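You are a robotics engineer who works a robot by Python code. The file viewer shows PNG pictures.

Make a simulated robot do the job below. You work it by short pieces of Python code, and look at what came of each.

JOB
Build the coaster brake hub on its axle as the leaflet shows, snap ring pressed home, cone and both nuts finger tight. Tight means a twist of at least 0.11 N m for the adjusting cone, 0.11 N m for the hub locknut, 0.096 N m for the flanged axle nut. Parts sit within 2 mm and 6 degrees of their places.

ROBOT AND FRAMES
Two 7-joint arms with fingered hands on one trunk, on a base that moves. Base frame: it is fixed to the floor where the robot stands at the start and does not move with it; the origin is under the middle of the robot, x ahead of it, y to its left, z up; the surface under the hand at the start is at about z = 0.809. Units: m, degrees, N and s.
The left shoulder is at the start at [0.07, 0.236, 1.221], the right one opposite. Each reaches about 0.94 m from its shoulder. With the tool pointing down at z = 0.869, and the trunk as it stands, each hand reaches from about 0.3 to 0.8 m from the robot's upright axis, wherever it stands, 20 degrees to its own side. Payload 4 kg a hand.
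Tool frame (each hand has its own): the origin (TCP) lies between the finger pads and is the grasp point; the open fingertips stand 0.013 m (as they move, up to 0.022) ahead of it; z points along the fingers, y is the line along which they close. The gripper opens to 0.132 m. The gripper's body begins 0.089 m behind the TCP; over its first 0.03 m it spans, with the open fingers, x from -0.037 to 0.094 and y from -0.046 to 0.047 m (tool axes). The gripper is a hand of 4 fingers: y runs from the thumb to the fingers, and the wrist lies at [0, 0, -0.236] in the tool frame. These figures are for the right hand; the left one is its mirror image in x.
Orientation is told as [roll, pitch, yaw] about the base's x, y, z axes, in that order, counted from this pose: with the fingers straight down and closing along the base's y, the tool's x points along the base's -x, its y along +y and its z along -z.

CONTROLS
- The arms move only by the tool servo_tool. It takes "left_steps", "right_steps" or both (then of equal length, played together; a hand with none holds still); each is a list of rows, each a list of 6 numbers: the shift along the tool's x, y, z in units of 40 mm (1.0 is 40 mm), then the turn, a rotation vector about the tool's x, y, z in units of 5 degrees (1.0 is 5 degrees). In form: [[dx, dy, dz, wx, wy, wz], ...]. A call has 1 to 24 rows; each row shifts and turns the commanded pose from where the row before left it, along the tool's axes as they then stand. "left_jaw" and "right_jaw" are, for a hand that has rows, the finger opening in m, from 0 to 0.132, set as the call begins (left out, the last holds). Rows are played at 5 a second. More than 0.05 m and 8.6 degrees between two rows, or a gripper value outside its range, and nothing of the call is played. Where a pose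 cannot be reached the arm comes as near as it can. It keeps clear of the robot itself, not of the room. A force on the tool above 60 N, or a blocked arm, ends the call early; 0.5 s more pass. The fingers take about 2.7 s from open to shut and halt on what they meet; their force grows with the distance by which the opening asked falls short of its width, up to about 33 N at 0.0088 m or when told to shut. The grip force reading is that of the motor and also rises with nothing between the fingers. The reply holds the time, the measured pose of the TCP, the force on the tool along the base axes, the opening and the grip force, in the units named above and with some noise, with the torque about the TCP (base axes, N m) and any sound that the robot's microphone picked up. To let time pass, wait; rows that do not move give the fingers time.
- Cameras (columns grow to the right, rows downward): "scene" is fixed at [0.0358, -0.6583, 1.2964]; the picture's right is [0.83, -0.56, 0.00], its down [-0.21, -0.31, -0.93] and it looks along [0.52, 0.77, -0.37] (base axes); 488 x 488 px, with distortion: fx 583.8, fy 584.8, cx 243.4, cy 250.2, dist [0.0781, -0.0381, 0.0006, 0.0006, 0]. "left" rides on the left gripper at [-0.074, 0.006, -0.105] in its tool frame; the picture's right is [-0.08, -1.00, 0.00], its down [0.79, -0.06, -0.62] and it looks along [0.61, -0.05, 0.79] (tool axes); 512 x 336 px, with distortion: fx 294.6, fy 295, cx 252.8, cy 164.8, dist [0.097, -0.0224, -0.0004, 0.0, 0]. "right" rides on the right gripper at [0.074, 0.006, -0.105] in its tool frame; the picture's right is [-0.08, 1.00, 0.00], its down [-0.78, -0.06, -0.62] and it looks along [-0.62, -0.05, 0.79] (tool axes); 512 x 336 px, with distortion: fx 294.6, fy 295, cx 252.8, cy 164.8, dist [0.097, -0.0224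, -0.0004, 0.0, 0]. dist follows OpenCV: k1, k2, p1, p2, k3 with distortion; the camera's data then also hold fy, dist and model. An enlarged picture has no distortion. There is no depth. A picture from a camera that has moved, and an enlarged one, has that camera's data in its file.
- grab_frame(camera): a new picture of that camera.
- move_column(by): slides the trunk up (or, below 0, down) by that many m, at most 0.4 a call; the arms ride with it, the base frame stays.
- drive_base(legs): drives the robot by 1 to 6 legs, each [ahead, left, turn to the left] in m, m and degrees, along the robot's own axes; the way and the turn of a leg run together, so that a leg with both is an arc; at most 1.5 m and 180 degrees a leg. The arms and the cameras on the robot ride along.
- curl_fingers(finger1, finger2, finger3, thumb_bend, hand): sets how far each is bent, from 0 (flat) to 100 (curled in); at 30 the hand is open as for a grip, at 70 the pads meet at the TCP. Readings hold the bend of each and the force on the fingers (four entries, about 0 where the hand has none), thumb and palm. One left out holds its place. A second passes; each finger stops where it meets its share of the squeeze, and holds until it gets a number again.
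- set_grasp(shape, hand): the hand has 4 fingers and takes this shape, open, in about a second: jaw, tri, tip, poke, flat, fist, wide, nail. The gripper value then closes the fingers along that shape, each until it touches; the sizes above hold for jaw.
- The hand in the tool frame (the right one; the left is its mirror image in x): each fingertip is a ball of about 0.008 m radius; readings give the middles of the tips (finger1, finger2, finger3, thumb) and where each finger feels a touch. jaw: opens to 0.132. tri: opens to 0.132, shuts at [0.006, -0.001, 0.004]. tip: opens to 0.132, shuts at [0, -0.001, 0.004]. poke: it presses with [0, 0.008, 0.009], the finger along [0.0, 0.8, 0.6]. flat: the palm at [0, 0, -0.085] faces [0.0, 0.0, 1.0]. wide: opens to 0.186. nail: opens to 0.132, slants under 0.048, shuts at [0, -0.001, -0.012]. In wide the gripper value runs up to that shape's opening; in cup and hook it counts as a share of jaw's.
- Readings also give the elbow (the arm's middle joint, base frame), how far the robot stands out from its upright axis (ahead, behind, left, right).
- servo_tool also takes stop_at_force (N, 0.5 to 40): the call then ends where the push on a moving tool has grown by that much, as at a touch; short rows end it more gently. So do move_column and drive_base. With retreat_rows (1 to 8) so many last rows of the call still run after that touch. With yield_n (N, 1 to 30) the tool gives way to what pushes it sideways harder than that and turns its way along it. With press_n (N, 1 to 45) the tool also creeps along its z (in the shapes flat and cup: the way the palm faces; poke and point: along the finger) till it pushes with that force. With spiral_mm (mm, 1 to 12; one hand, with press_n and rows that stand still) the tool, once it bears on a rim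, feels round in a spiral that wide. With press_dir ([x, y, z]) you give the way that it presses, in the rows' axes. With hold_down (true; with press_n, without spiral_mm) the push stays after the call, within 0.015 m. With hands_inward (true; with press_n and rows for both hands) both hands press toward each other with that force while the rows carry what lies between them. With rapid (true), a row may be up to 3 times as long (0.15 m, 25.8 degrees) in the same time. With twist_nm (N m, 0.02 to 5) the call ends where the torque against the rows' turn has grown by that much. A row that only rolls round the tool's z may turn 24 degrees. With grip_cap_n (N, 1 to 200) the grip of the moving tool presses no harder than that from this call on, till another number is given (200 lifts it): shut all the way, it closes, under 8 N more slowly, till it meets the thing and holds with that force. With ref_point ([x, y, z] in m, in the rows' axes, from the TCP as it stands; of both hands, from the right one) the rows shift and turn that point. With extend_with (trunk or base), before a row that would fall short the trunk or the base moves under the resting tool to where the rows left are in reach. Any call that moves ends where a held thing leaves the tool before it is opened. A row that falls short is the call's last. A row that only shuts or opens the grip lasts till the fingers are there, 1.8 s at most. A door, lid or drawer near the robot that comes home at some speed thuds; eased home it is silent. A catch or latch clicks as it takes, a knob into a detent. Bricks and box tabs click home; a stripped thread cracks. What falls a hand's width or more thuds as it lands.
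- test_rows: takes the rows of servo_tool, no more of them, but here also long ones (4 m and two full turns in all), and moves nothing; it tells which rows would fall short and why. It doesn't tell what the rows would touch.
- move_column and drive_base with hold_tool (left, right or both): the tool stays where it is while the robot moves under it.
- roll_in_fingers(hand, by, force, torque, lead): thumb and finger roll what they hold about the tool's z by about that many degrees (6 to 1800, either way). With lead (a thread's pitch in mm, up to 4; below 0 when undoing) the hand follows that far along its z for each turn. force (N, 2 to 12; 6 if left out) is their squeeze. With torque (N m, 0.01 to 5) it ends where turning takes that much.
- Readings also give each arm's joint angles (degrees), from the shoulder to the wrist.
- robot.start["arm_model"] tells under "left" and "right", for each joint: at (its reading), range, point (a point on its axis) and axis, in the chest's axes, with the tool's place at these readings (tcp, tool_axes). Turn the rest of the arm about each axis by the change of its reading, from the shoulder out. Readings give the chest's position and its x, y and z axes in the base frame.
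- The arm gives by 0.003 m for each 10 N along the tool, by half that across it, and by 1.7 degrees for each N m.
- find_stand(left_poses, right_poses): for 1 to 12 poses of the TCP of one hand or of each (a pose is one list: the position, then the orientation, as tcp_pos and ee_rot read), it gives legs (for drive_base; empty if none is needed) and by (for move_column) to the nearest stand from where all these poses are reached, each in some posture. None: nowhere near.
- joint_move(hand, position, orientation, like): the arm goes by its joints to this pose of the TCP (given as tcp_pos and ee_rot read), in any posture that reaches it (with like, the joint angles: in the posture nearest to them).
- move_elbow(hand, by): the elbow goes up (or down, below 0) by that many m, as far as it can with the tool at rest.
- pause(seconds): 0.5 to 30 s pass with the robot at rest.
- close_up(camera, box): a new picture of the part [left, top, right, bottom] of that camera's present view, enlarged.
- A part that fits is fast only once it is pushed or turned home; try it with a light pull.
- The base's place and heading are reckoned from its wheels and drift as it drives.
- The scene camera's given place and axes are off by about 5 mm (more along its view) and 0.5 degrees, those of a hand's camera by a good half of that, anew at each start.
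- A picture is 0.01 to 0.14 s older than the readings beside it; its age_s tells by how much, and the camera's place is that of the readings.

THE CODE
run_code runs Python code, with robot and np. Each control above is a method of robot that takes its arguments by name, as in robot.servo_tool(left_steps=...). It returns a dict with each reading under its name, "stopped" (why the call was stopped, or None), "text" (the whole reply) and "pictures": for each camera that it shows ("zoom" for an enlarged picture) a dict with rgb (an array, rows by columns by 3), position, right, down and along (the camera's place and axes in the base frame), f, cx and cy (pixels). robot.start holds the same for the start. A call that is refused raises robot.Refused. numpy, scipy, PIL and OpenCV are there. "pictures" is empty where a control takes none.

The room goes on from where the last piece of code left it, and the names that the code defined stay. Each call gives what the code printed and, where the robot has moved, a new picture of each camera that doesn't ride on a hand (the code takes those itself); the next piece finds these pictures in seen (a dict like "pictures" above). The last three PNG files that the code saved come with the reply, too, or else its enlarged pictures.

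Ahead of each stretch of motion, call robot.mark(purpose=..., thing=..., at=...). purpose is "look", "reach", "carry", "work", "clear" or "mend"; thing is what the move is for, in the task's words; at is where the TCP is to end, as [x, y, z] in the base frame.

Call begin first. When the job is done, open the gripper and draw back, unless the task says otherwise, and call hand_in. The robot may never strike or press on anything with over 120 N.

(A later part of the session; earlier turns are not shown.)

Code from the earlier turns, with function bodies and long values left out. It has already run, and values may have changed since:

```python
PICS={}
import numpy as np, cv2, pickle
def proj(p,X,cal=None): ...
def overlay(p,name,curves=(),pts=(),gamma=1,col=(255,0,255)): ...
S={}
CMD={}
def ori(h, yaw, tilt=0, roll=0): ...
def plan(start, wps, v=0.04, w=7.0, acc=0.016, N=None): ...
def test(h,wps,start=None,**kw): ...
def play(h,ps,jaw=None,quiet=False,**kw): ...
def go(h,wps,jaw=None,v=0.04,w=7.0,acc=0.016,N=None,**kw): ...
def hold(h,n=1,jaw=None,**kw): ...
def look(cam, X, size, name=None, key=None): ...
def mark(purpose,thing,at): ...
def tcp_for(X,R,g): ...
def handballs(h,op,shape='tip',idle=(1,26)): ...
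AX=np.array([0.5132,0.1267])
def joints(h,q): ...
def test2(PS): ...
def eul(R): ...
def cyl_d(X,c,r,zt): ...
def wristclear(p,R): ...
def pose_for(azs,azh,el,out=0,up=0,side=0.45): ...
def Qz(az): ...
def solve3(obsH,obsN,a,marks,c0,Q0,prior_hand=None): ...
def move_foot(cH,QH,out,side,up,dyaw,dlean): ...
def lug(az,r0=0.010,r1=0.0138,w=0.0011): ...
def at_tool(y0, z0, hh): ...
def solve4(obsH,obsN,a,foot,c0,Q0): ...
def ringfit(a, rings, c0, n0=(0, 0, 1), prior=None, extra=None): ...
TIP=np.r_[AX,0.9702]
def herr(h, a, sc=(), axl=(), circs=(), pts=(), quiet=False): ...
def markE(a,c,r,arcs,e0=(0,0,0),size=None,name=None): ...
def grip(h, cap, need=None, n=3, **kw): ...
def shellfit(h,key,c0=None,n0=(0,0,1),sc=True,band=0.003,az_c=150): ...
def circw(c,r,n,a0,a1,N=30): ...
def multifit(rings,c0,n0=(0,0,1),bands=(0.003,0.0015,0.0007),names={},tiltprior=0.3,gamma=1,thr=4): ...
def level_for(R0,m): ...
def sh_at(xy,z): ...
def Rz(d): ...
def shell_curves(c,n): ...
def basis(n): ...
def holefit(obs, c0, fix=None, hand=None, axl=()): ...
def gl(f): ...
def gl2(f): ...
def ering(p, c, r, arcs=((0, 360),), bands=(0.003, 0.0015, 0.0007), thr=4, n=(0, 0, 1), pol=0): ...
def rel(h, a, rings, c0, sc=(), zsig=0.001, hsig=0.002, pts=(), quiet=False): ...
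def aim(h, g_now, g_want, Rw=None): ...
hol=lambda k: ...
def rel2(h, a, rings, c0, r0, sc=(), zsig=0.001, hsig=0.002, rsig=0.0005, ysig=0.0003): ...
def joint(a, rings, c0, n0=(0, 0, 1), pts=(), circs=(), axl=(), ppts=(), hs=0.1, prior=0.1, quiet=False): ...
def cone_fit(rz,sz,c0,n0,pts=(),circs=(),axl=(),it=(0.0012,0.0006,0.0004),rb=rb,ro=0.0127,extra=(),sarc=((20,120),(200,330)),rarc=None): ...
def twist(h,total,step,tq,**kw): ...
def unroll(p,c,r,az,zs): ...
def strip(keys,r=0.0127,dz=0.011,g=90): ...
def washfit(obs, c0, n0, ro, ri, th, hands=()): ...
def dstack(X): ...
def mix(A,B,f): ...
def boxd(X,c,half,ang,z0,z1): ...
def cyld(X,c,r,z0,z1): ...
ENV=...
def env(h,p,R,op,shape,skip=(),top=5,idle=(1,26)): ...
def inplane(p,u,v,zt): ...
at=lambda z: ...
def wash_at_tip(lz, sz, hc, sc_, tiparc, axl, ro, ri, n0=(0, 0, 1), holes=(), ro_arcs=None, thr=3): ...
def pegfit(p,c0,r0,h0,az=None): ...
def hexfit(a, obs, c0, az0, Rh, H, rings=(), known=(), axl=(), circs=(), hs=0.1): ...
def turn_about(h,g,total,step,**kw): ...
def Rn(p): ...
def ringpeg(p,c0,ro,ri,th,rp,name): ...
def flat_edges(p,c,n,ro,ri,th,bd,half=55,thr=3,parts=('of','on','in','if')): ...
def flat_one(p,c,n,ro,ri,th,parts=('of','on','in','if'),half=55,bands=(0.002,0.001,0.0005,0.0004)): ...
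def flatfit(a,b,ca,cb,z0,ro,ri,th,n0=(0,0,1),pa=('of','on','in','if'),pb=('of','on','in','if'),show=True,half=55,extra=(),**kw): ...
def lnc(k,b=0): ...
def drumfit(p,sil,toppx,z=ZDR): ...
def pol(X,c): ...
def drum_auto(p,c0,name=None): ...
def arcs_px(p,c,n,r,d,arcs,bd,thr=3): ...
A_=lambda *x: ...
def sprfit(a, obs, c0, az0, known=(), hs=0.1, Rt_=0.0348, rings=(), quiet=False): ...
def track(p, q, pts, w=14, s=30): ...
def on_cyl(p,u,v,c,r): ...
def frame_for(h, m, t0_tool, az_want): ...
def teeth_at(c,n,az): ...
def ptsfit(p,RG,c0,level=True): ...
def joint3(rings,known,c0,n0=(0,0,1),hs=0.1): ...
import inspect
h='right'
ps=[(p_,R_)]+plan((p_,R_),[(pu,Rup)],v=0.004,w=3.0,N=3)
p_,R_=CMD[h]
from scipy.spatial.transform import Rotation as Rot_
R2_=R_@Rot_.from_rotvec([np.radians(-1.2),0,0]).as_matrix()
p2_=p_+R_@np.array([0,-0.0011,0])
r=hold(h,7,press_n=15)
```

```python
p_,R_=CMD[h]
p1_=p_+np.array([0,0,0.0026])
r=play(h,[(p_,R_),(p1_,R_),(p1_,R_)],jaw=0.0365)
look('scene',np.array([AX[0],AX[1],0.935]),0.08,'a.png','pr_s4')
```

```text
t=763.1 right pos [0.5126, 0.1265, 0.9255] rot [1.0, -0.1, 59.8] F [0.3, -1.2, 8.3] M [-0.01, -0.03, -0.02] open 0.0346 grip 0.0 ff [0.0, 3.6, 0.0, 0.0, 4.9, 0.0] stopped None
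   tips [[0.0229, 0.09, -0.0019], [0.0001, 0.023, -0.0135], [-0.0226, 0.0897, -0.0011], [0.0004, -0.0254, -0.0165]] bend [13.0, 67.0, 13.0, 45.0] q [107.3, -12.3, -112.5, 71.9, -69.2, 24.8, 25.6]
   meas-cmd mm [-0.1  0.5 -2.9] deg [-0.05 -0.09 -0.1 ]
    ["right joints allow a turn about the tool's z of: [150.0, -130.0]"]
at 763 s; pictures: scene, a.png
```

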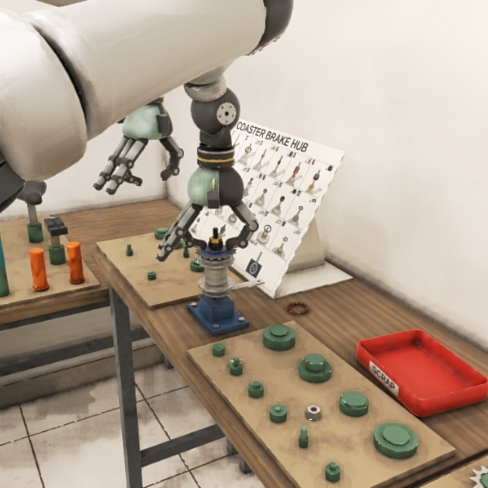

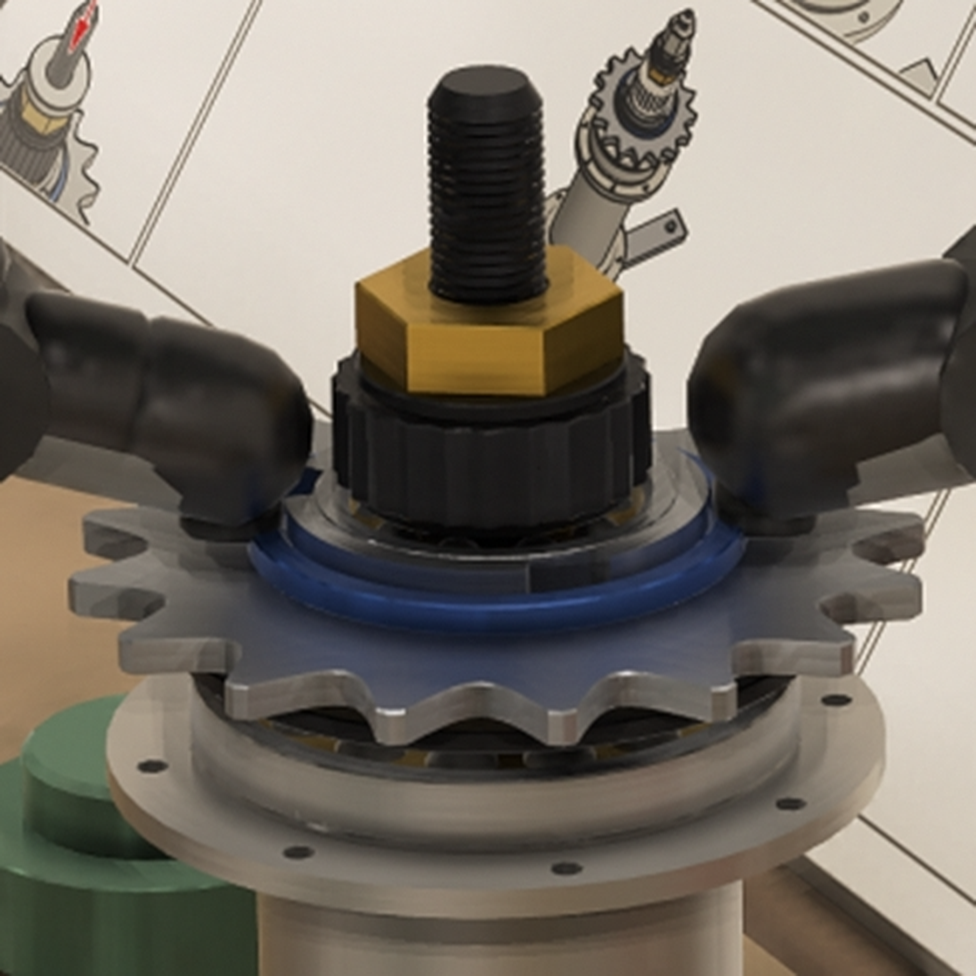

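```python
p_,R_=CMD[h]
p1_=p_+np.array([0,0,0.0052])
r=play(h,[(p_,R_),(p_+np.array([0,0,0.003]),R_),(p1_,R_),(p1_,R_)])
look('scene',np.array([AX[0],AX[1],0.935]),0.08,'a.png','pr_s5')
```

```text
t=764.5 right pos [0.513, 0.1266, 0.9289] rot [1.0, 0.0, 59.8] F [0.0, 1.0, 0.6] M [-0.04, -0.02, -0.04] open 0.0366 grip 0.0 ff [0.0, 0.1, 0.0, 0.0, 2.3, 0.0] stopped None
   tips [[0.0229, 0.09, -0.0019], [-0.0001, 0.0241, -0.0132], [-0.0226, 0.0897, -0.0011], [-0.0002, -0.0259, -0.0138]] bend [13.0, 65.0, 13.0, 45.0] q [107.5, -12.3, -112.3, 72.1, -69.4, 24.9, 25.6]
   meas-cmd mm [ 0.3  0.6 -4.7] deg [-0.14 -0.04 -0.1 ]
    ["right joints allow a turn about the tool's z of: [150.0, -130.0]"]
at 764 s; pictures: scene, a.png
```

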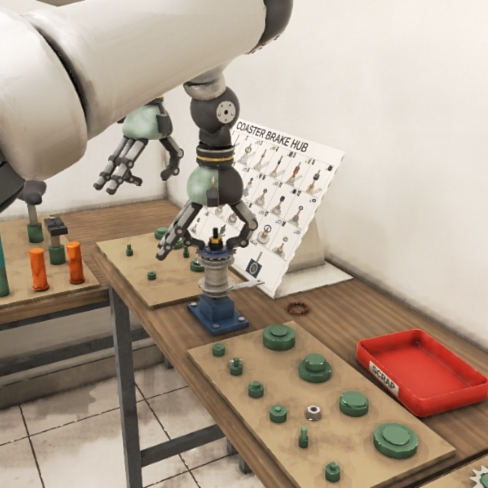

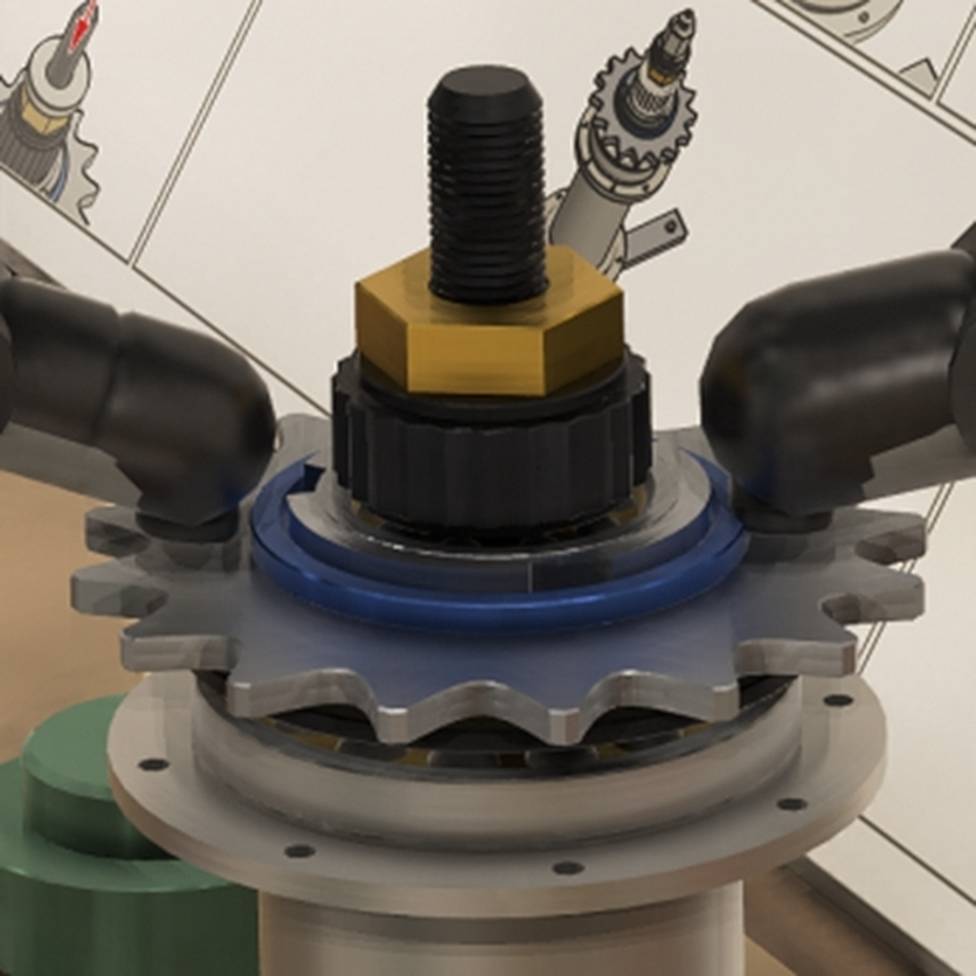

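```python
from PIL import Image
A=PICS['pr_s2']['rgb'][430:680,220:780]; B=PICS['pr_s5']['rgb'][430:680,220:780]
Image.fromarray(np.vstack([A,B])).resize((1120,1000),Image.BICUBIC).save('a.png')
for k in ['pr_s1','pr_s2','pr_s3','pr_s4','pr_s5']:
    im=PICS[k]['rgb'].astype(float)
    out=[]
    for u in (400,470,600):
        col=im[560:660,u-8:u+8].mean(1); b=(col[:,2]-col[:,0])/(col.sum(1)+1)
        idx=np.where(b>0.30)[0]
        out.append((560+idx.min(),560+idx.max()) if len(idx) else None)
    print(k,out)
look('left',np.array([AX[0],AX[1],0.935]),0.07,'b.png','pr_l5')
```

```text
code409:8: RuntimeWarning: Mean of empty slice.
  col=im[560:660,u-8:u+8].mean(1); b=(col[:,2]-col[:,0])/(col.sum(1)+1)
pr_s1 [None, None, None]
pr_s2 [None, None, None]
pr_s3 [None, None, None]
pr_s4 [None, None, None]
pr_s5 [None, None, None]
at 764 s; pictures: a.png, b.png
```

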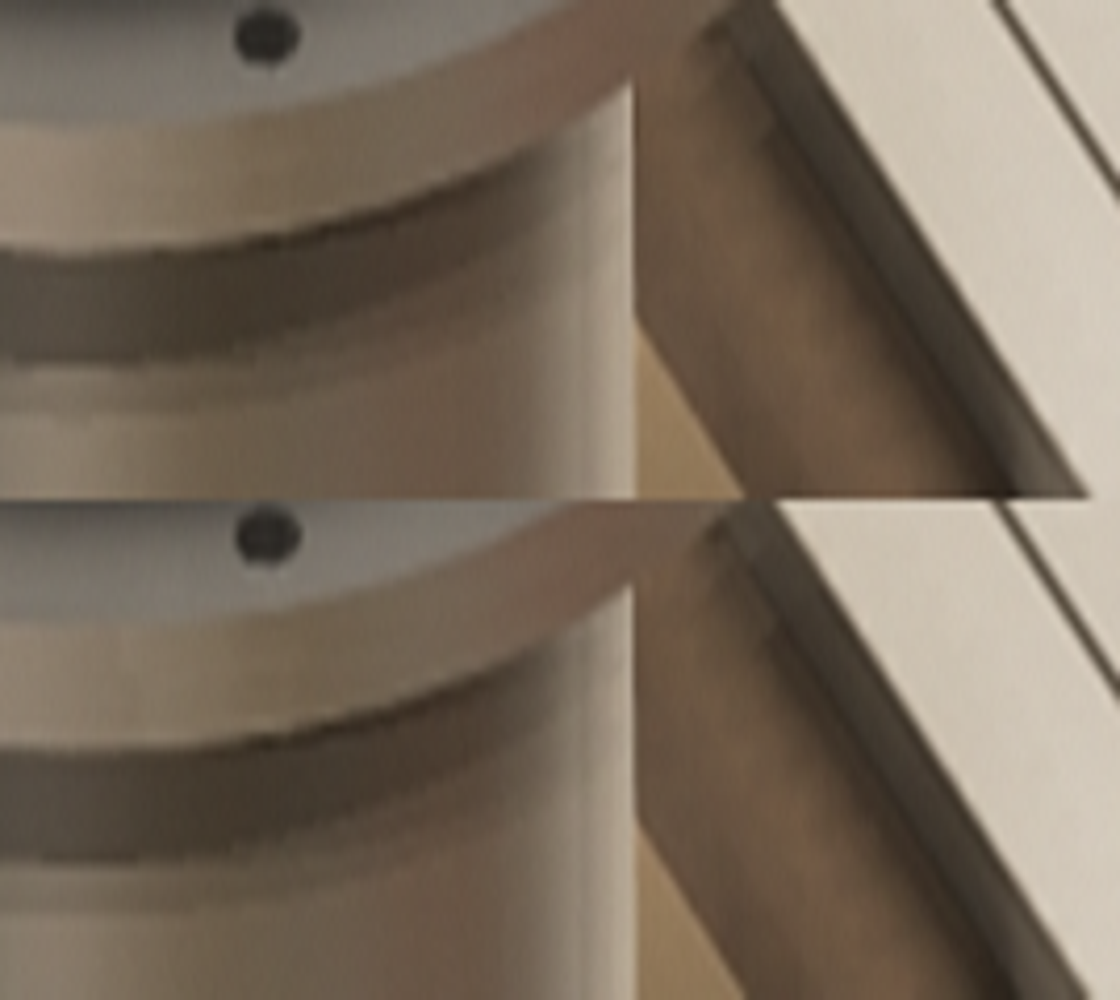

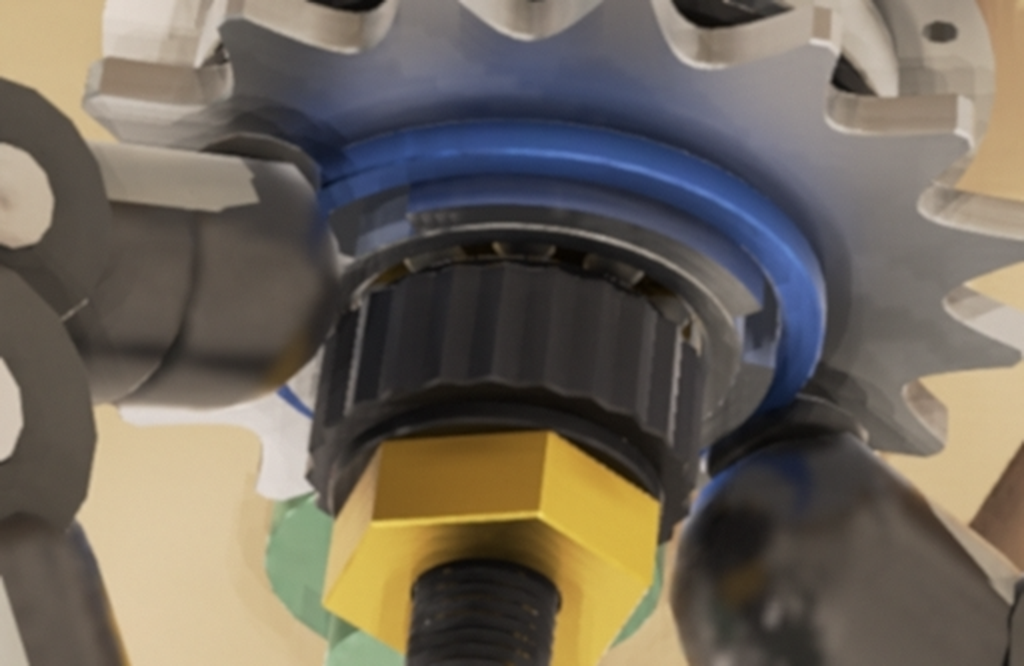

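```python
print(PICS['pr_s2']['rgb'].shape)
A=PICS['pr_s2']['rgb'][215:340,110:390]; B=PICS['pr_s5']['rgb'][215:340,110:390]
Image.fromarray(np.vstack([A,B])).resize((1120,1000),Image.BICUBIC).save('a.png')
for k in ['pr_s1','pr_s2','pr_s3','pr_s4','pr_s5']:
    im=PICS[k]['rgb'].astype(float)
    out=[]
    for u in (200,235,300):
        col=im[280:330,u-4:u+4].mean(1); b=(col[:,2]-col[:,0])/(col.sum(1)+1)
        idx=np.where(b>0.30)[0]
        out.append((280+idx.min(),280+idx.max()) if len(idx) else None)
    print(k,out)
```

```text
(488, 488, 3)
pr_s1 [(np.int64(305), np.int64(314)), (np.int64(308), np.int64(317)), (np.int64(303), np.int64(311))]
pr_s2 [(np.int64(305), np.int64(314)), (np.int64(308), np.int64(317)), (np.int64(303), np.int64(311))]
pr_s3 [(np.int64(305), np.int64(315)), (np.int64(308), np.int64(317)), (np.int64(303), np.int64(312))]
pr_s4 [(np.int64(302), np.int64(312)), (np.int64(305), np.int64(315)), (np.int64(300), np.int64(309))]
pr_s5 [(np.int64(301), np.int64(311)), (np.int64(304), np.int64(314)), (np.int64(300), np.int64(309))]
at 764 s; pictures: a.png
```

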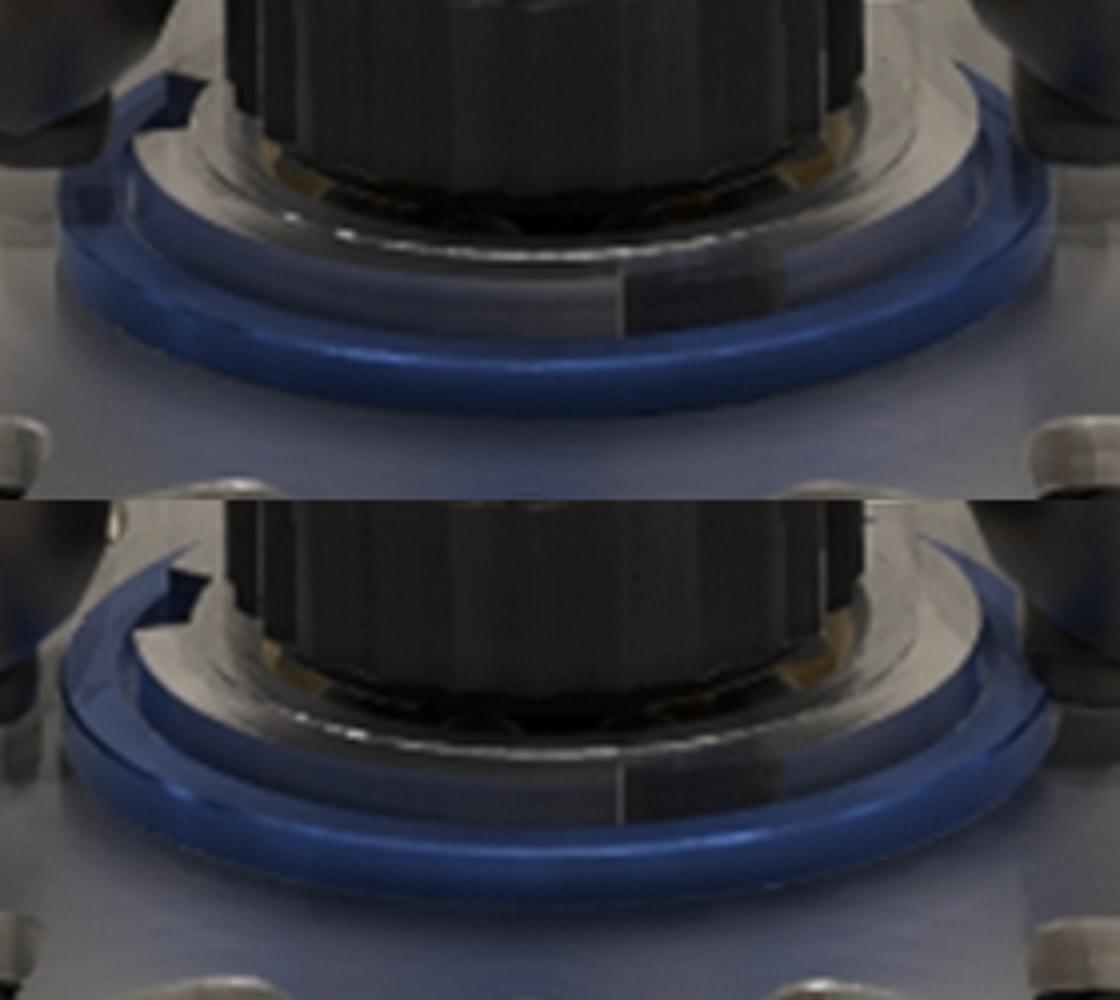

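```python
Xsw=np.array([0.445,-0.038,0.82])
look('scene',Xsw,0.10,'a.png','sw_s2')
Image.fromarray(PICS['sw_l']['rgb']).resize((1024,672),Image.BICUBIC).save('b.png')
try:
    look('left',Xsw,0.12,'c.png','sw_l2')
except Exception as e: print(e)
for k in ['sw_l','sw_s','sw_s2']:
    print(k,PICS[k]['position'],PICS[k]['along'],PICS[k]['f'])
print([k for k in PICS if k.startswith('sw') or k.startswith('fn')])
```

```text
sw_l [0.4937 0.3868 1.0554] [-0.0263 -0.6189 -0.785 ] 3293.0
sw_s [ 0.0358 -0.6583  1.2964] [ 0.5244  0.7658 -0.3723] 8393.9
sw_s2 [ 0.0358 -0.6583  1.2964] [ 0.5244  0.7658 -0.3723] 4258.1
['sw_l', 'sw_s', 'sw_s2', 'sw_l2']
at 764 s; pictures: a.png, b.png, c.png
```

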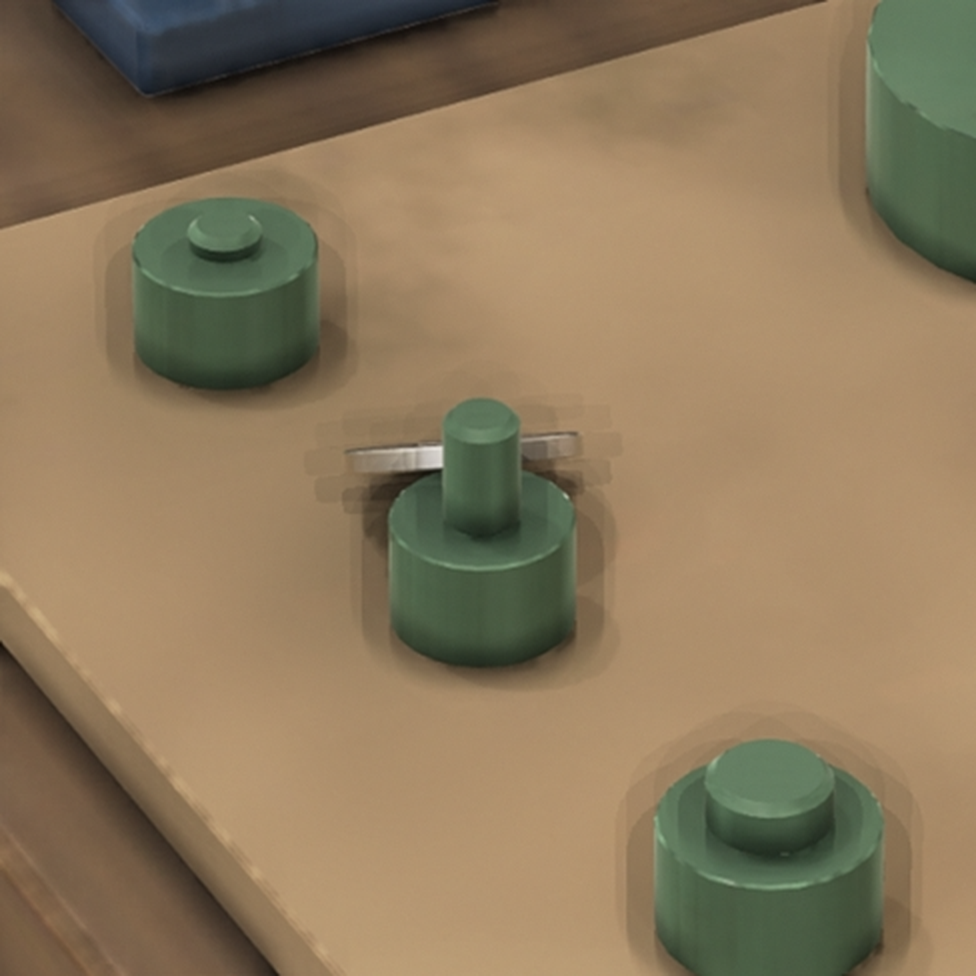

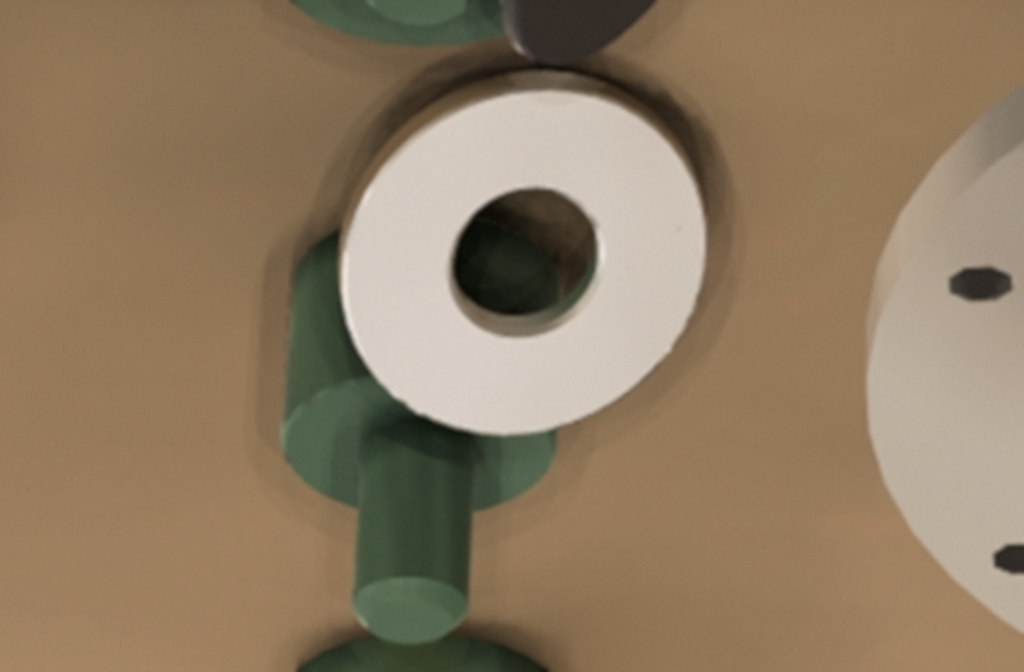

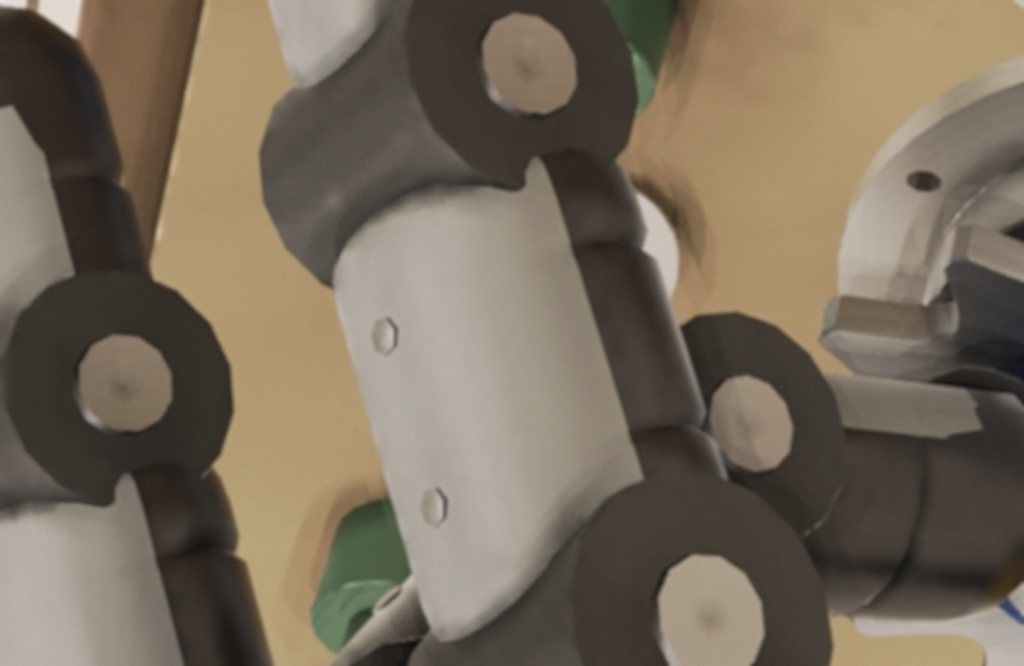

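```python
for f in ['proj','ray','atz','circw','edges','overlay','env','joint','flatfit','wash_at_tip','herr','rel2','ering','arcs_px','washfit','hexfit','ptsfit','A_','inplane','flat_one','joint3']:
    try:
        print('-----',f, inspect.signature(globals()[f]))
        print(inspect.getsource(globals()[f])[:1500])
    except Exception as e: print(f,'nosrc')
print(proj(PICS['sw_l'],np.array([0.447,-0.034,0.819])), proj(PICS['sw_s2'],np.array([0.447,-0.034,0.819])))
```

```text
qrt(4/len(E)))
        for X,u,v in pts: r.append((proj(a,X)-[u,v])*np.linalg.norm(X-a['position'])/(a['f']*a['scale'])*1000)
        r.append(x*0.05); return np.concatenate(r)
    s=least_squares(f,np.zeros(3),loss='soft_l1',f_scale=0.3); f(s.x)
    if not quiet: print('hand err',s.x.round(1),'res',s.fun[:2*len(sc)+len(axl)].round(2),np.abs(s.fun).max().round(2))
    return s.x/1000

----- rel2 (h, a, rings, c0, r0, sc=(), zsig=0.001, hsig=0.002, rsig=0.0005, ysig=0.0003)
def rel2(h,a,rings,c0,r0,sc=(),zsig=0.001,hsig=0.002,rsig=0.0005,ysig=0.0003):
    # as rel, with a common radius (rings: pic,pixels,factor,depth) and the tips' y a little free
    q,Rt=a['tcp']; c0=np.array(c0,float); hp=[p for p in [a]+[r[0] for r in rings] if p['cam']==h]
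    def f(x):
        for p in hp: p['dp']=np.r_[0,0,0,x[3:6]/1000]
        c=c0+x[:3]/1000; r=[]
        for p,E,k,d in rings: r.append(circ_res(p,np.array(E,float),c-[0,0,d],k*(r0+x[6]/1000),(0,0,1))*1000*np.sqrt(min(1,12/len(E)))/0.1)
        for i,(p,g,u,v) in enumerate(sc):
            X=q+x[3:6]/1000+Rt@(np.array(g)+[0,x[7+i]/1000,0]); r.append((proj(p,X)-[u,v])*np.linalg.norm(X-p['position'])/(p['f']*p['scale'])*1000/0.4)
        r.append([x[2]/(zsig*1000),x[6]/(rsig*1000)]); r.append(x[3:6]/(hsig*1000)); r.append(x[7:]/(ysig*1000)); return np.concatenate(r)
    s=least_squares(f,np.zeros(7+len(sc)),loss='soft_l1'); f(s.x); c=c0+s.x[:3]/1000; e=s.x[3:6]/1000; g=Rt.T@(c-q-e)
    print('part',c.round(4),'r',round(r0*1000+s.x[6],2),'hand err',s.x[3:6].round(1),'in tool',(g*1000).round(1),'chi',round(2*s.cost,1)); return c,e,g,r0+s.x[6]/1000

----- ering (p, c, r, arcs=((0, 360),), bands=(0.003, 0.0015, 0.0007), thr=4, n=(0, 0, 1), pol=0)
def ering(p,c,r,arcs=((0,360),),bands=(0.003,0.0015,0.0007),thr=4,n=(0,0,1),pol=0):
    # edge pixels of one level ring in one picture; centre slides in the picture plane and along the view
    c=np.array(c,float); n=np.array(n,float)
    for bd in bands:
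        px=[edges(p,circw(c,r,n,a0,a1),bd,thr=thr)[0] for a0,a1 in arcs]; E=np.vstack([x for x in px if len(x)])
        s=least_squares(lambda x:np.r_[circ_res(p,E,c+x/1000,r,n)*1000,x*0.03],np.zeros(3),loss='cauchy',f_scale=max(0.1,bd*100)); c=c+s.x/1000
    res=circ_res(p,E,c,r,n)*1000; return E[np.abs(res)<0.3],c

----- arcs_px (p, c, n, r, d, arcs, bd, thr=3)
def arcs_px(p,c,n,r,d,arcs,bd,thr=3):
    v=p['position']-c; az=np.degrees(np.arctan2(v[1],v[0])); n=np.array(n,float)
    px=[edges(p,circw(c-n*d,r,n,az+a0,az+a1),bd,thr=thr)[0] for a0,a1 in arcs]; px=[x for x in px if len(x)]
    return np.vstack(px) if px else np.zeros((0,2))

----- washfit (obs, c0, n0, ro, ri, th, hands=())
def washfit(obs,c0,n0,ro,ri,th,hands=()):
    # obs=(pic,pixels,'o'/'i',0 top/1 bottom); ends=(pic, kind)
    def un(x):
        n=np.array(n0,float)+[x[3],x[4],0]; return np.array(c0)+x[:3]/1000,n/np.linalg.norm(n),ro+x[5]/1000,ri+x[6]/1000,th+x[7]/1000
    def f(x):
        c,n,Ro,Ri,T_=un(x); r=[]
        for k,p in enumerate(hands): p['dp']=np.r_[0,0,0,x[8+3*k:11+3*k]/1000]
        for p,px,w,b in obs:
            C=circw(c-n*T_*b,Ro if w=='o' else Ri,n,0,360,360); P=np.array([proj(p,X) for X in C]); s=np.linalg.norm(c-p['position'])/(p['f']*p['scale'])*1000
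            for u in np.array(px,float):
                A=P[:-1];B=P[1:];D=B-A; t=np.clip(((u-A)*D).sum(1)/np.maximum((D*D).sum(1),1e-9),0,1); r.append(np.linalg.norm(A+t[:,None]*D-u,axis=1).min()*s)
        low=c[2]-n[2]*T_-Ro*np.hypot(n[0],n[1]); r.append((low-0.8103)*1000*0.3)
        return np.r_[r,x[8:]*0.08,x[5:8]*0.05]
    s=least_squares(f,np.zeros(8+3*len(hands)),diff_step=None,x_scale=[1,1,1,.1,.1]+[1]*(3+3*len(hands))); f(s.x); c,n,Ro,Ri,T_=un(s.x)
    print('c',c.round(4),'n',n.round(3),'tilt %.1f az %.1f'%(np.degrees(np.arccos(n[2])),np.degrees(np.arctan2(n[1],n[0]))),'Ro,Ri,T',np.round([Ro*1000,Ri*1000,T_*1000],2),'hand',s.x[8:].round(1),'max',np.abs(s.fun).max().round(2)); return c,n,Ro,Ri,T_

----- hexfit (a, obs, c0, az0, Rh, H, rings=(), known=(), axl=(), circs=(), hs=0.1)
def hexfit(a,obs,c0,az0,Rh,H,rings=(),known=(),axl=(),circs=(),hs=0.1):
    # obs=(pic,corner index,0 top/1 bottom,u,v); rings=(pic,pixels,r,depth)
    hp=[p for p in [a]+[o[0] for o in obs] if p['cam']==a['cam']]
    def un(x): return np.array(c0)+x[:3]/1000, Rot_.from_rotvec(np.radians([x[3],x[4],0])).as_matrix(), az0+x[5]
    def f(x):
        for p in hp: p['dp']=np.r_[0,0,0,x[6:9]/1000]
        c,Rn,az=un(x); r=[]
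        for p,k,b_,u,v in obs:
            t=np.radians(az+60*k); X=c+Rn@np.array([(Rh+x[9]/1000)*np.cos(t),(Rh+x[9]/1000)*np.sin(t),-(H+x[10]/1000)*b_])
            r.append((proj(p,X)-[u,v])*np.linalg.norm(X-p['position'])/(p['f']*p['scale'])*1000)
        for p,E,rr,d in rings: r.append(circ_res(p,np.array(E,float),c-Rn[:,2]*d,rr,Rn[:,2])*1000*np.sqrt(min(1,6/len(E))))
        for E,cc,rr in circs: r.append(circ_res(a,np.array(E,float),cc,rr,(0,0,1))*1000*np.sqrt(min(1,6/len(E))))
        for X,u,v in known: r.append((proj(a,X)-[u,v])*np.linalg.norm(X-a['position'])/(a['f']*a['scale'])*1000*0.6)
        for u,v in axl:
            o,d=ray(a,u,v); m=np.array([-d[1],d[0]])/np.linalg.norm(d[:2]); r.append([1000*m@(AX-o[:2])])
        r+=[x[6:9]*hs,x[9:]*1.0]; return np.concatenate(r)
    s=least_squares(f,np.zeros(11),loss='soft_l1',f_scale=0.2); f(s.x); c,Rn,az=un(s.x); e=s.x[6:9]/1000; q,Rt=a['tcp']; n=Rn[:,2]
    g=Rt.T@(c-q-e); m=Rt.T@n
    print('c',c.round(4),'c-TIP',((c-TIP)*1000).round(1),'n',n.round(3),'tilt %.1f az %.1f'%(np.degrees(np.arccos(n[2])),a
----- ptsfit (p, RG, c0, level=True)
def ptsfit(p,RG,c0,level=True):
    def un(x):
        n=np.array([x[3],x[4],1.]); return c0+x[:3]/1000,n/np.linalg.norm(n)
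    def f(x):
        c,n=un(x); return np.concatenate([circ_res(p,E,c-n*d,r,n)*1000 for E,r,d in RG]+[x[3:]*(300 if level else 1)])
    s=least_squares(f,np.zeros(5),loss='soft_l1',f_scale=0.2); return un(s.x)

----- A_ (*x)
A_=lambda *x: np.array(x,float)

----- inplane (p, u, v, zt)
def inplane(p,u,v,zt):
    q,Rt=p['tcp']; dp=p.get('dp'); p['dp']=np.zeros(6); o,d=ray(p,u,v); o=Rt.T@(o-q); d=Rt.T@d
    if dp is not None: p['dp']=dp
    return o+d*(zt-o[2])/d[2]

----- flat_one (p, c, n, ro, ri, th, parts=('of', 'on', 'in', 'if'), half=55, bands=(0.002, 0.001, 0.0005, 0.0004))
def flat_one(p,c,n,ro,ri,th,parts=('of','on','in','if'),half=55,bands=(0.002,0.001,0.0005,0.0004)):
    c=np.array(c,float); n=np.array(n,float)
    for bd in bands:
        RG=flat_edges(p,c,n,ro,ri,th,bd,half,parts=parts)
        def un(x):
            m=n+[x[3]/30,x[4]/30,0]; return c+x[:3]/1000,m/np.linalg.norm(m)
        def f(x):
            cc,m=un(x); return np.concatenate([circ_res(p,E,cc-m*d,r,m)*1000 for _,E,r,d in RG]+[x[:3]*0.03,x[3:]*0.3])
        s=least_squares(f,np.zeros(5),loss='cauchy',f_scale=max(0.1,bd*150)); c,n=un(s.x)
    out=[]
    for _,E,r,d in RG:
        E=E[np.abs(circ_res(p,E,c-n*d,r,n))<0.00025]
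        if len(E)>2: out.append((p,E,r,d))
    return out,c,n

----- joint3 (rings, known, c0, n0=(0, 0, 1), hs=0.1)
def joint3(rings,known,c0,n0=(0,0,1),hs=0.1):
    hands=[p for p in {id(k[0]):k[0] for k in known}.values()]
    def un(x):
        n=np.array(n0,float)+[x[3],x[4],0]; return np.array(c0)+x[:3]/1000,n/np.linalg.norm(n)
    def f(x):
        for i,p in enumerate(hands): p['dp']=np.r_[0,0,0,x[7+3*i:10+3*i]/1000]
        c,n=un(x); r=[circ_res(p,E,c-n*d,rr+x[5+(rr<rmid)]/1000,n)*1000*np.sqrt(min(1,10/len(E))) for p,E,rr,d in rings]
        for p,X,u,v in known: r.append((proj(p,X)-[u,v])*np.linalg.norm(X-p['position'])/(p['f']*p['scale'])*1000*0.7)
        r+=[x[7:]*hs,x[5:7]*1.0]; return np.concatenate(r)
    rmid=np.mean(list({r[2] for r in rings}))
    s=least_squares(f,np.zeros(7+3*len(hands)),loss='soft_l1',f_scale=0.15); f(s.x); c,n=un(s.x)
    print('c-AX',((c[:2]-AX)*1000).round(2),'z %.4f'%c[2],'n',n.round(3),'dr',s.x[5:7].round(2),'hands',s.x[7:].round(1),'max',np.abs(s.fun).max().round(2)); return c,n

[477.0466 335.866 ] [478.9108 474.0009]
at 764 s; pictures: none, as the robot has not moved
```

```python
a=PICS['sw_l']; b=PICS['sw_s2']
print(a.get('dp'),a['tcp'][0])
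oT=[(341,270),(352,210),(380,165),(430,120),(490,96),(550,89),(610,100),(660,130),(692,180),(706,250),(695,305),(670,350),(620,398),(560,428),(500,435),(440,423),(390,390),(355,335)]
oB=[(550,69),(490,77),(430,102),(610,80),(660,112)]
iT=[(450,270),(470,215),(535,187),(585,210),(602,255),(580,308),(520,336),(470,320)]
iB=[(520,316),(480,305),(560,303)]
obs=[(a,oT,'o',0),(a,oB,'o',1),(a,iT,'i',0),(a,iB,'i',1),(b,[(346,451),(579,432),(400,446),(550,434)],'o',0),(b,[(349,472),(580,455),(400,470),(550,458)],'o',1)]
n0=np.array([np.sin(np.radians(33))*np.cos(np.radians(62)),np.sin(np.radians(33))*np.sin(np.radians(62)),np.cos(np.radians(33))])
SWc,SWn,SWo,SWi,SWt=washfit(obs,[0.447,-0.034,0.819],n0,0.012,0.005,0.0025,hands=[a])
print(ENV.keys() if hasattr(ENV,'keys') else ENV)
```

```text
None [0.491  0.3125 0.9504]
c [ 0.4493 -0.0276  0.8187] n [0.223 0.483 0.847] tilt 32.1 az 65.3 Ro,Ri,T [12.43  5.25  2.36] hand [-1.6 -0.4  1. ] max 0.31
(p, name, curves=(), pts=(), gamma=1, col=(255, 0, 255))
(h, p, R, op, shape, skip=(), top=5, idle=(1, 26))
dict_keys(['plate', 'bolt', 'block', 'arm', 'disc', 'flange', 'axle', 'cone', 'driver', 'rboard', 'rusty', 'sprocket', 'leaf', 'tray', 'shellpeg', 'srpeg', 'bwpeg', 'swpeg', 'sw', 'peg2', 'fnut', 'snap', 'cap', 'thin', 'peg3'])
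at 764 s; pictures: none, as the robot has not moved
```

```python
p_,R_=CMD[h]; CMD[h]=(np.array([p_[0],p_[1],0.9286]),R_)
print(CMD[h][0], ori(h,65,20)[:,2])
gW=np.array([0,-0.0013,-0.0058])
def leanR(yaw,lam):
    R=ori(h,yaw,0); ax=np.array([-np.sin(np.radians(yaw)),np.cos(np.radians(yaw)),0]); return Rot_.from_rotvec(ax*np.radians(lam)).as_matrix()@R
for lam in (32,26,22,18):
    Rg=leanR(65,lam); pg=tcp_for(SWc,Rg,gW)
    W=[(CMD[h][0]+[0,0,0.058],CMD[h][1]),(pg-Rg[:,2]*0.06+[-0.012,-0.03,0.03],Rg),(pg-Rg[:,2]*0.025,Rg),(pg,Rg)]
    print(lam,(-Rg[:,2]).round(3),pg.round(4)); print(test(h,W)['text'][:700])
    print(env(h,pg,Rg,0.027,'nail',skip=('sw',),top=6))
    for nm,X in (('spr',np.r_[AX-0.035*np.array([np.cos(1.17),np.sin(1.17)]),0.9295]),('tip',TIP)):
        print(nm,(Rg.T@(X-pg)*1000).round(0))
```

```text
[0.5127 0.126  0.9286] [-0.1445 -0.31   -0.9397]
32 [0.224 0.48  0.848] [ 0.4468 -0.0298  0.8138]
every row is in reach
right fingertips at the last pose, as now bent (base frame): [[0.358, -0.009, 0.827], [0.429, -0.014, 0.824], [0.374, 0.026, 0.803], [0.475, -0.035, 0.825]]
every row is in reach
right fingertips at the last pose, as now bent (base frame): [[0.358, -0.009, 0.827], [0.429, -0.014, 0.824], [0.374, 0.026, 0.803], [0.475, -0.035, 0.825]]
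[(-4.2, 'rboard', 'idle26'), (3.9, 'rboard', 'th'), (5.5, 'rboard', 'f2'), (10.9, 'rboard', 'idle1'), (12.4, 'swpeg', 'th'), (14.6, 'swpeg', 'f2')]
spr [ -53.    5. -170.]
tip [ -61.    6. -223.]
26 [0.185 0.397 0.899] [ 0.447  -0.0293  0.8135]
every row is in reach
right fingertips at the last pose, as now bent (base frame): [[0.358, -0.01, 0.825], [0.428, -0.014, 0.824], [0.375, 0.028, 0.805], [0.475, -0.035, 0.825]]
every row is in reach
right fingertips at the last pose, as now bent (base frame): [[0.358, -0.01, 0.825], [0.428, -0.014, 0.824], [0.375, 0.028, 0.805], [0.475, -0.035, 0.825]]
[(-1.7, 'rboard', 'idle26'), (4.2, 'rboard', 'th'), (5.8, 'rboard', 'f2'), (12.0, 'swpeg', 'th'), (13.5, 'rboard', 'idle1'), (14.2, 'swpeg', 'f2')]
spr [ -70.    5. -163.]
tip [ -84.    6. -215.]
22 [0.158 0.34  0.927] [ 0.4472 -0.029   0.8133]
every row is in reach
right fingertips at the last pose, as now bent (base frame): [[0.358, -0.01, 0.823], [0.428, -0.015, 0.825], [0.375, 0.028, 0.806], [0.475, -0.036, 0.825]]
every row is in reach
right fingertips at the last pose, as now bent (base frame): [[0.358, -0.01, 0.823], [0.428, -0.015, 0.825], [0.375, 0.028, 0.806], [0.475, -0.036, 0.825]]
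[(-0.2, 'rboard', 'idle26'), (4.3, 'rboard', 'th'), (5.9, 'rboard', 'f2'), (11.7, 'swpeg', 'th'), (13.9, 'swpeg', 'f2'), (15.4, 'rboard', 'idle1')]
spr [ -81.    5. -158.]
tip [ -98.    6. -209.]
18 [0.131 0.28  0.951] [ 0.4473 -0.0286  0.8132]
every row is in reach
right fingertips at the last pose, as now bent (base frame): [[0.358, -0.011, 0.822], [0.428, -0.015, 0.825], [0.376, 0.029, 0.807], [0.474, -0.037, 0.826]]
every row is in reach
right fingertips at the last pose, as now bent (base frame): [[0.358, -0.011, 0.822], [0.428, -0.015, 0.825], [0.376, 0.029, 0.807], [0.474, -0.037, 0.826]]
[(-0.0, 'rboard', 'idle26'), (4.5, 'rboard', 'th'), (6.1, 'rboard', 'f2'), (11.5, 'swpeg', 'th'), (13.7, 'swpeg', 'f2'), (15.9, 'bwpeg', 'f2')]
spr [ -91.    5. -152.]
tip [-112.    6. -201.]
at 764 s; pictures: scene
```

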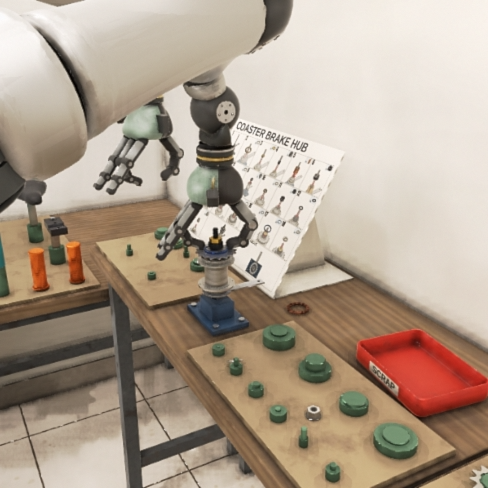

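```python
p=look('scene',np.array([0.41,0.0,0.805]),0.16,'a.png','edge_s')
p=PICS['edge_s']
Rg=leanR(65,26); pg=tcp_for(SWc,Rg,gW)
cv=[np.array([[x,y,0.801] for y in np.linspace(-0.08,0.1,10)]) for x in (0.39,0.40)]
pts=[pg+Rg@np.array(g_) for g_ in ([-0.023,0.080,0.001],[-0.023,0.09,-0.002],[-0.023,0.10,-0.01])]
print(np.round(pts,4))
overlay(p,'a.png',cv,pts)
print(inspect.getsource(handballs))
```

```text
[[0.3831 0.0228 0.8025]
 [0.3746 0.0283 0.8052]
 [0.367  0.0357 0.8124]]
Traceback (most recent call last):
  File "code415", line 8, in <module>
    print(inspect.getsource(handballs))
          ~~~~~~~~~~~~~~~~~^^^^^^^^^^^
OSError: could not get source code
at 764 s; pictures: a.png
```

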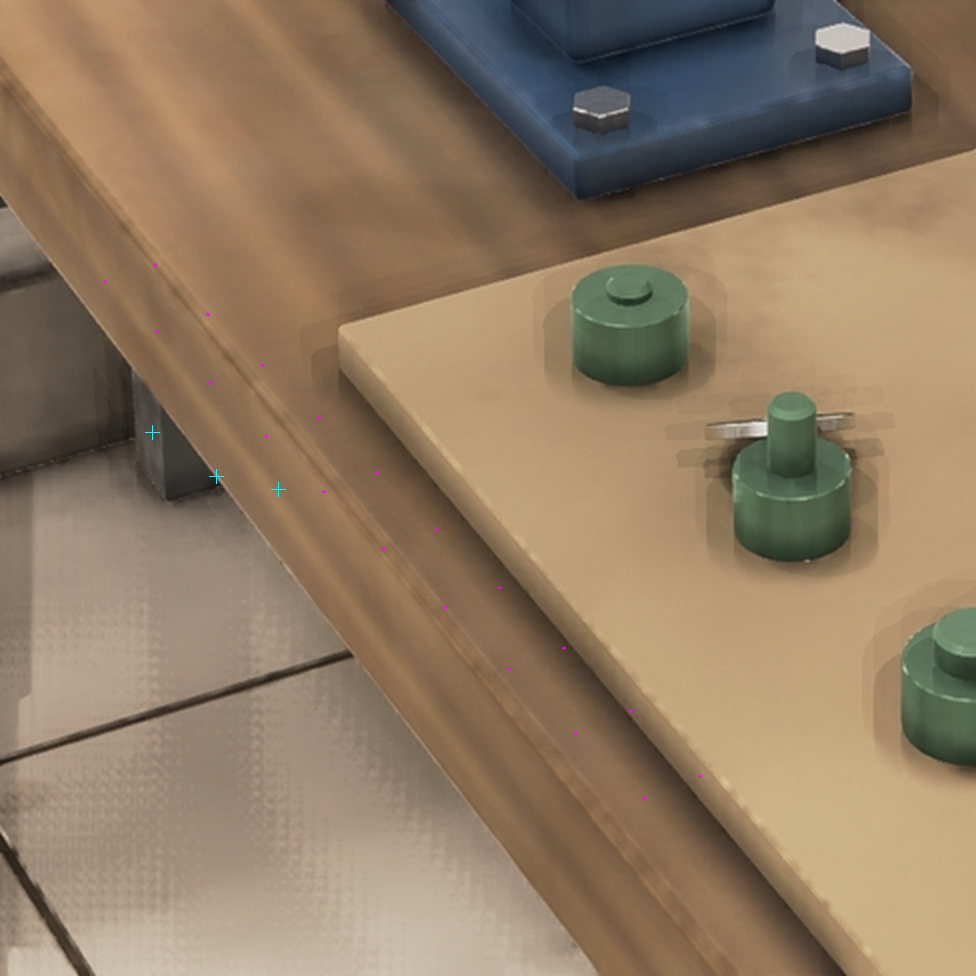

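```python
def hubd(X):
    r=np.hypot(*(X[:2]-AX)); 
    def cyl(R,z1): 
        dr=r-R; dz=X[2]-z1
        return np.hypot(max(dr,0),max(dz,0)) if (dr>0 or dz>0) else max(dr,dz)
    return min(cyl(0.036,0.9298),cyl(0.0205,0.9355),cyl(0.014,0.9555),cyl(0.005,0.9702))
BODY=[((0,0,-0.115),0.047),((0,0,-0.15),0.045),((0,0,-0.19),0.042),((0,0,-0.236),0.05),((0.074,0.006,-0.105),0.025),((0,0,-0.29),0.05)]
def hubclear(h,ps,op,shape='nail'):
    out=[]
    for p,R in ps:
        d1=min(hubd(p+R@np.array(g_))-r_ for g_,r_ in BODY)
        d2=min(hubd(p+R@np.array(g_))-r_ for g_,r_,nm in handballs(h,op,shape,(1,26)))
        out.append((round(d1*1000),round(d2*1000)))
    return out
Rg=leanR(67,24)@Rot_.from_rotvec([np.radians(-2.0),0,0]).as_matrix(); pg=tcp_for(SWc,Rg,gW)
print('washer normal in tool',(Rg.T@SWn).round(3))
print(env(h,pg,Rg,0.027,'nail',skip=('sw',),top=6))
print([(pg+Rg@np.array(g_)).round(4) for g_ in ([-0.023,0.080,0.001],[-0.023,0.09,-0.002])])
p_,R_=CMD[h]
ppre=pg-Rg[:,2]*0.016
W=[(p_+[0,0,0.068],R_,0.02),(np.array([0.463,0.005,0.965]),mix(R_,Rg,0.6),0.05),(pg-Rg[:,2]*0.06,Rg,0.03),(ppre,Rg)]
ps=plan((p_,R_),W,v=0.04,w=7.0)
print(len(ps)); 
for q,c in zip(ps,hubclear(h,ps,0.0366)): print(q[0].round(3),c)
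```

```text
washer normal in tool [-0.141  0.018 -0.99 ]
[(1.3, 'rboard', 'idle26'), (3.6, 'rboard', 'th'), (6.6, 'rboard', 'f2'), (12.2, 'swpeg', 'th'), (13.7, 'swpeg', 'f2'), (15.8, 'bwpeg', 'f2')]
[array([0.3818, 0.0221, 0.8057]), array([0.3733, 0.0273, 0.8088])]
12
[0.513 0.126 0.94 ] (38, 4)
[0.513 0.126 0.965] (63, 14)
[0.512 0.123 0.988] (86, 28)
[0.504 0.105 0.991] (90, 35)
[0.492 0.076 0.984] (86, 50)
[0.478 0.042 0.974] (88, 66)
[0.466 0.013 0.953] (83, 75)
[ 0.461 -0.001  0.918] (64, 57)
[ 0.459 -0.005  0.886] (42, 38)
[ 0.456 -0.012  0.858] (29, 20)
[ 0.452 -0.02   0.837] (30, 24)
[ 0.45  -0.023  0.828] (30, 28)
at 764 s; pictures: none, as the robot has not moved
```

```python
p_,R_=CMD[h]
pup=p_+np.array([0,0,0.060])
mark('clear','snap ring',pup)
r=go(h,[(pup,R_)],v=0.035,acc=0.02)
mark('reach','silver washer',pg)
W=[(np.array([0.468,0.015,0.975]),mix(R_,Rg,0.55),0.05),(pg-Rg[:,2]*0.06,Rg,0.03),(ppre,Rg)]
ps=plan(CMD[h],W,v=0.04,w=7.0)
cl=hubclear(h,ps,0.027); print(cl)
assert min(min(c) for c in cl)>12
r=go(h,W,jaw=0.027)
look('scene',SWc+[0,0,0.008],0.08,'a.png','w_s1')
look('right',SWc+[0,0,0.005],0.07,'b.png','w_r1')
look('scene',np.array([AX[0],AX[1],0.935]),0.08,'c.png','pr_s6')
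```

```text
t=765.8 right pos [0.5134, 0.1274, 0.9883] rot [1.1, 0.0, 59.9] F [0.1, 0.6, -0.1] M [-0.02, 0.01, 0.01] open 0.0363 grip 0.0 ff [0.0, 0.0, 0.0, 0.1, 0.1, 0.0] stopped None
   tips [[0.0229, 0.1008, -0.0115], [0.001, 0.0262, -0.0113], [-0.0223, 0.1003, -0.0106], [-0.0005, -0.0279, -0.0114]] bend [2.0, 63.0, 2.0, 46.0] q [115.4, -12.2, -112.2, 72.9, -69.9, 32.5, 26.1]
   meas-cmd mm [ 0.7  1.4 -0.3] deg [-0.09  0.05  0.  ]
    ["right joints allow a turn about the tool's z of: [150.0, -120.0]"]
[(85, 26), (84, 34), (87, 58), (88, 70), (75, 73), (56, 48), (38, 33), (28, 19), (31, 24), (30, 28)]
t=768.1 right pos [0.4517, -0.0251, 0.8264] rot [2.3, 24.5, 67.2] F [0.0, 1.0, -0.4] M [0.03, -0.01, -0.01] open 0.0276 grip 0.0 ff [0.1, 0.0, 0.0, 0.0, 0.0, 0.0] stopped None
   tips [[0.0231, 0.1033, -0.0113], [0.0004, 0.0211, -0.0112], [-0.0233, 0.1006, -0.0106], [-0.0006, -0.0234, -0.0119]] bend [0.0, 67.0, 2.0, 50.0] q [103.3, -14.4, -131.5, 79.5, -71.1, 32.4, 19.5]
   meas-cmd mm [ 1.7 -1.7 -1.7] deg [-0.35  0.45  0.08]
    ["right joints allow a turn about the tool's z of: [150.0, -100.0]"]
at 768 s; pictures: scene, a.png, b.png, c.png
```

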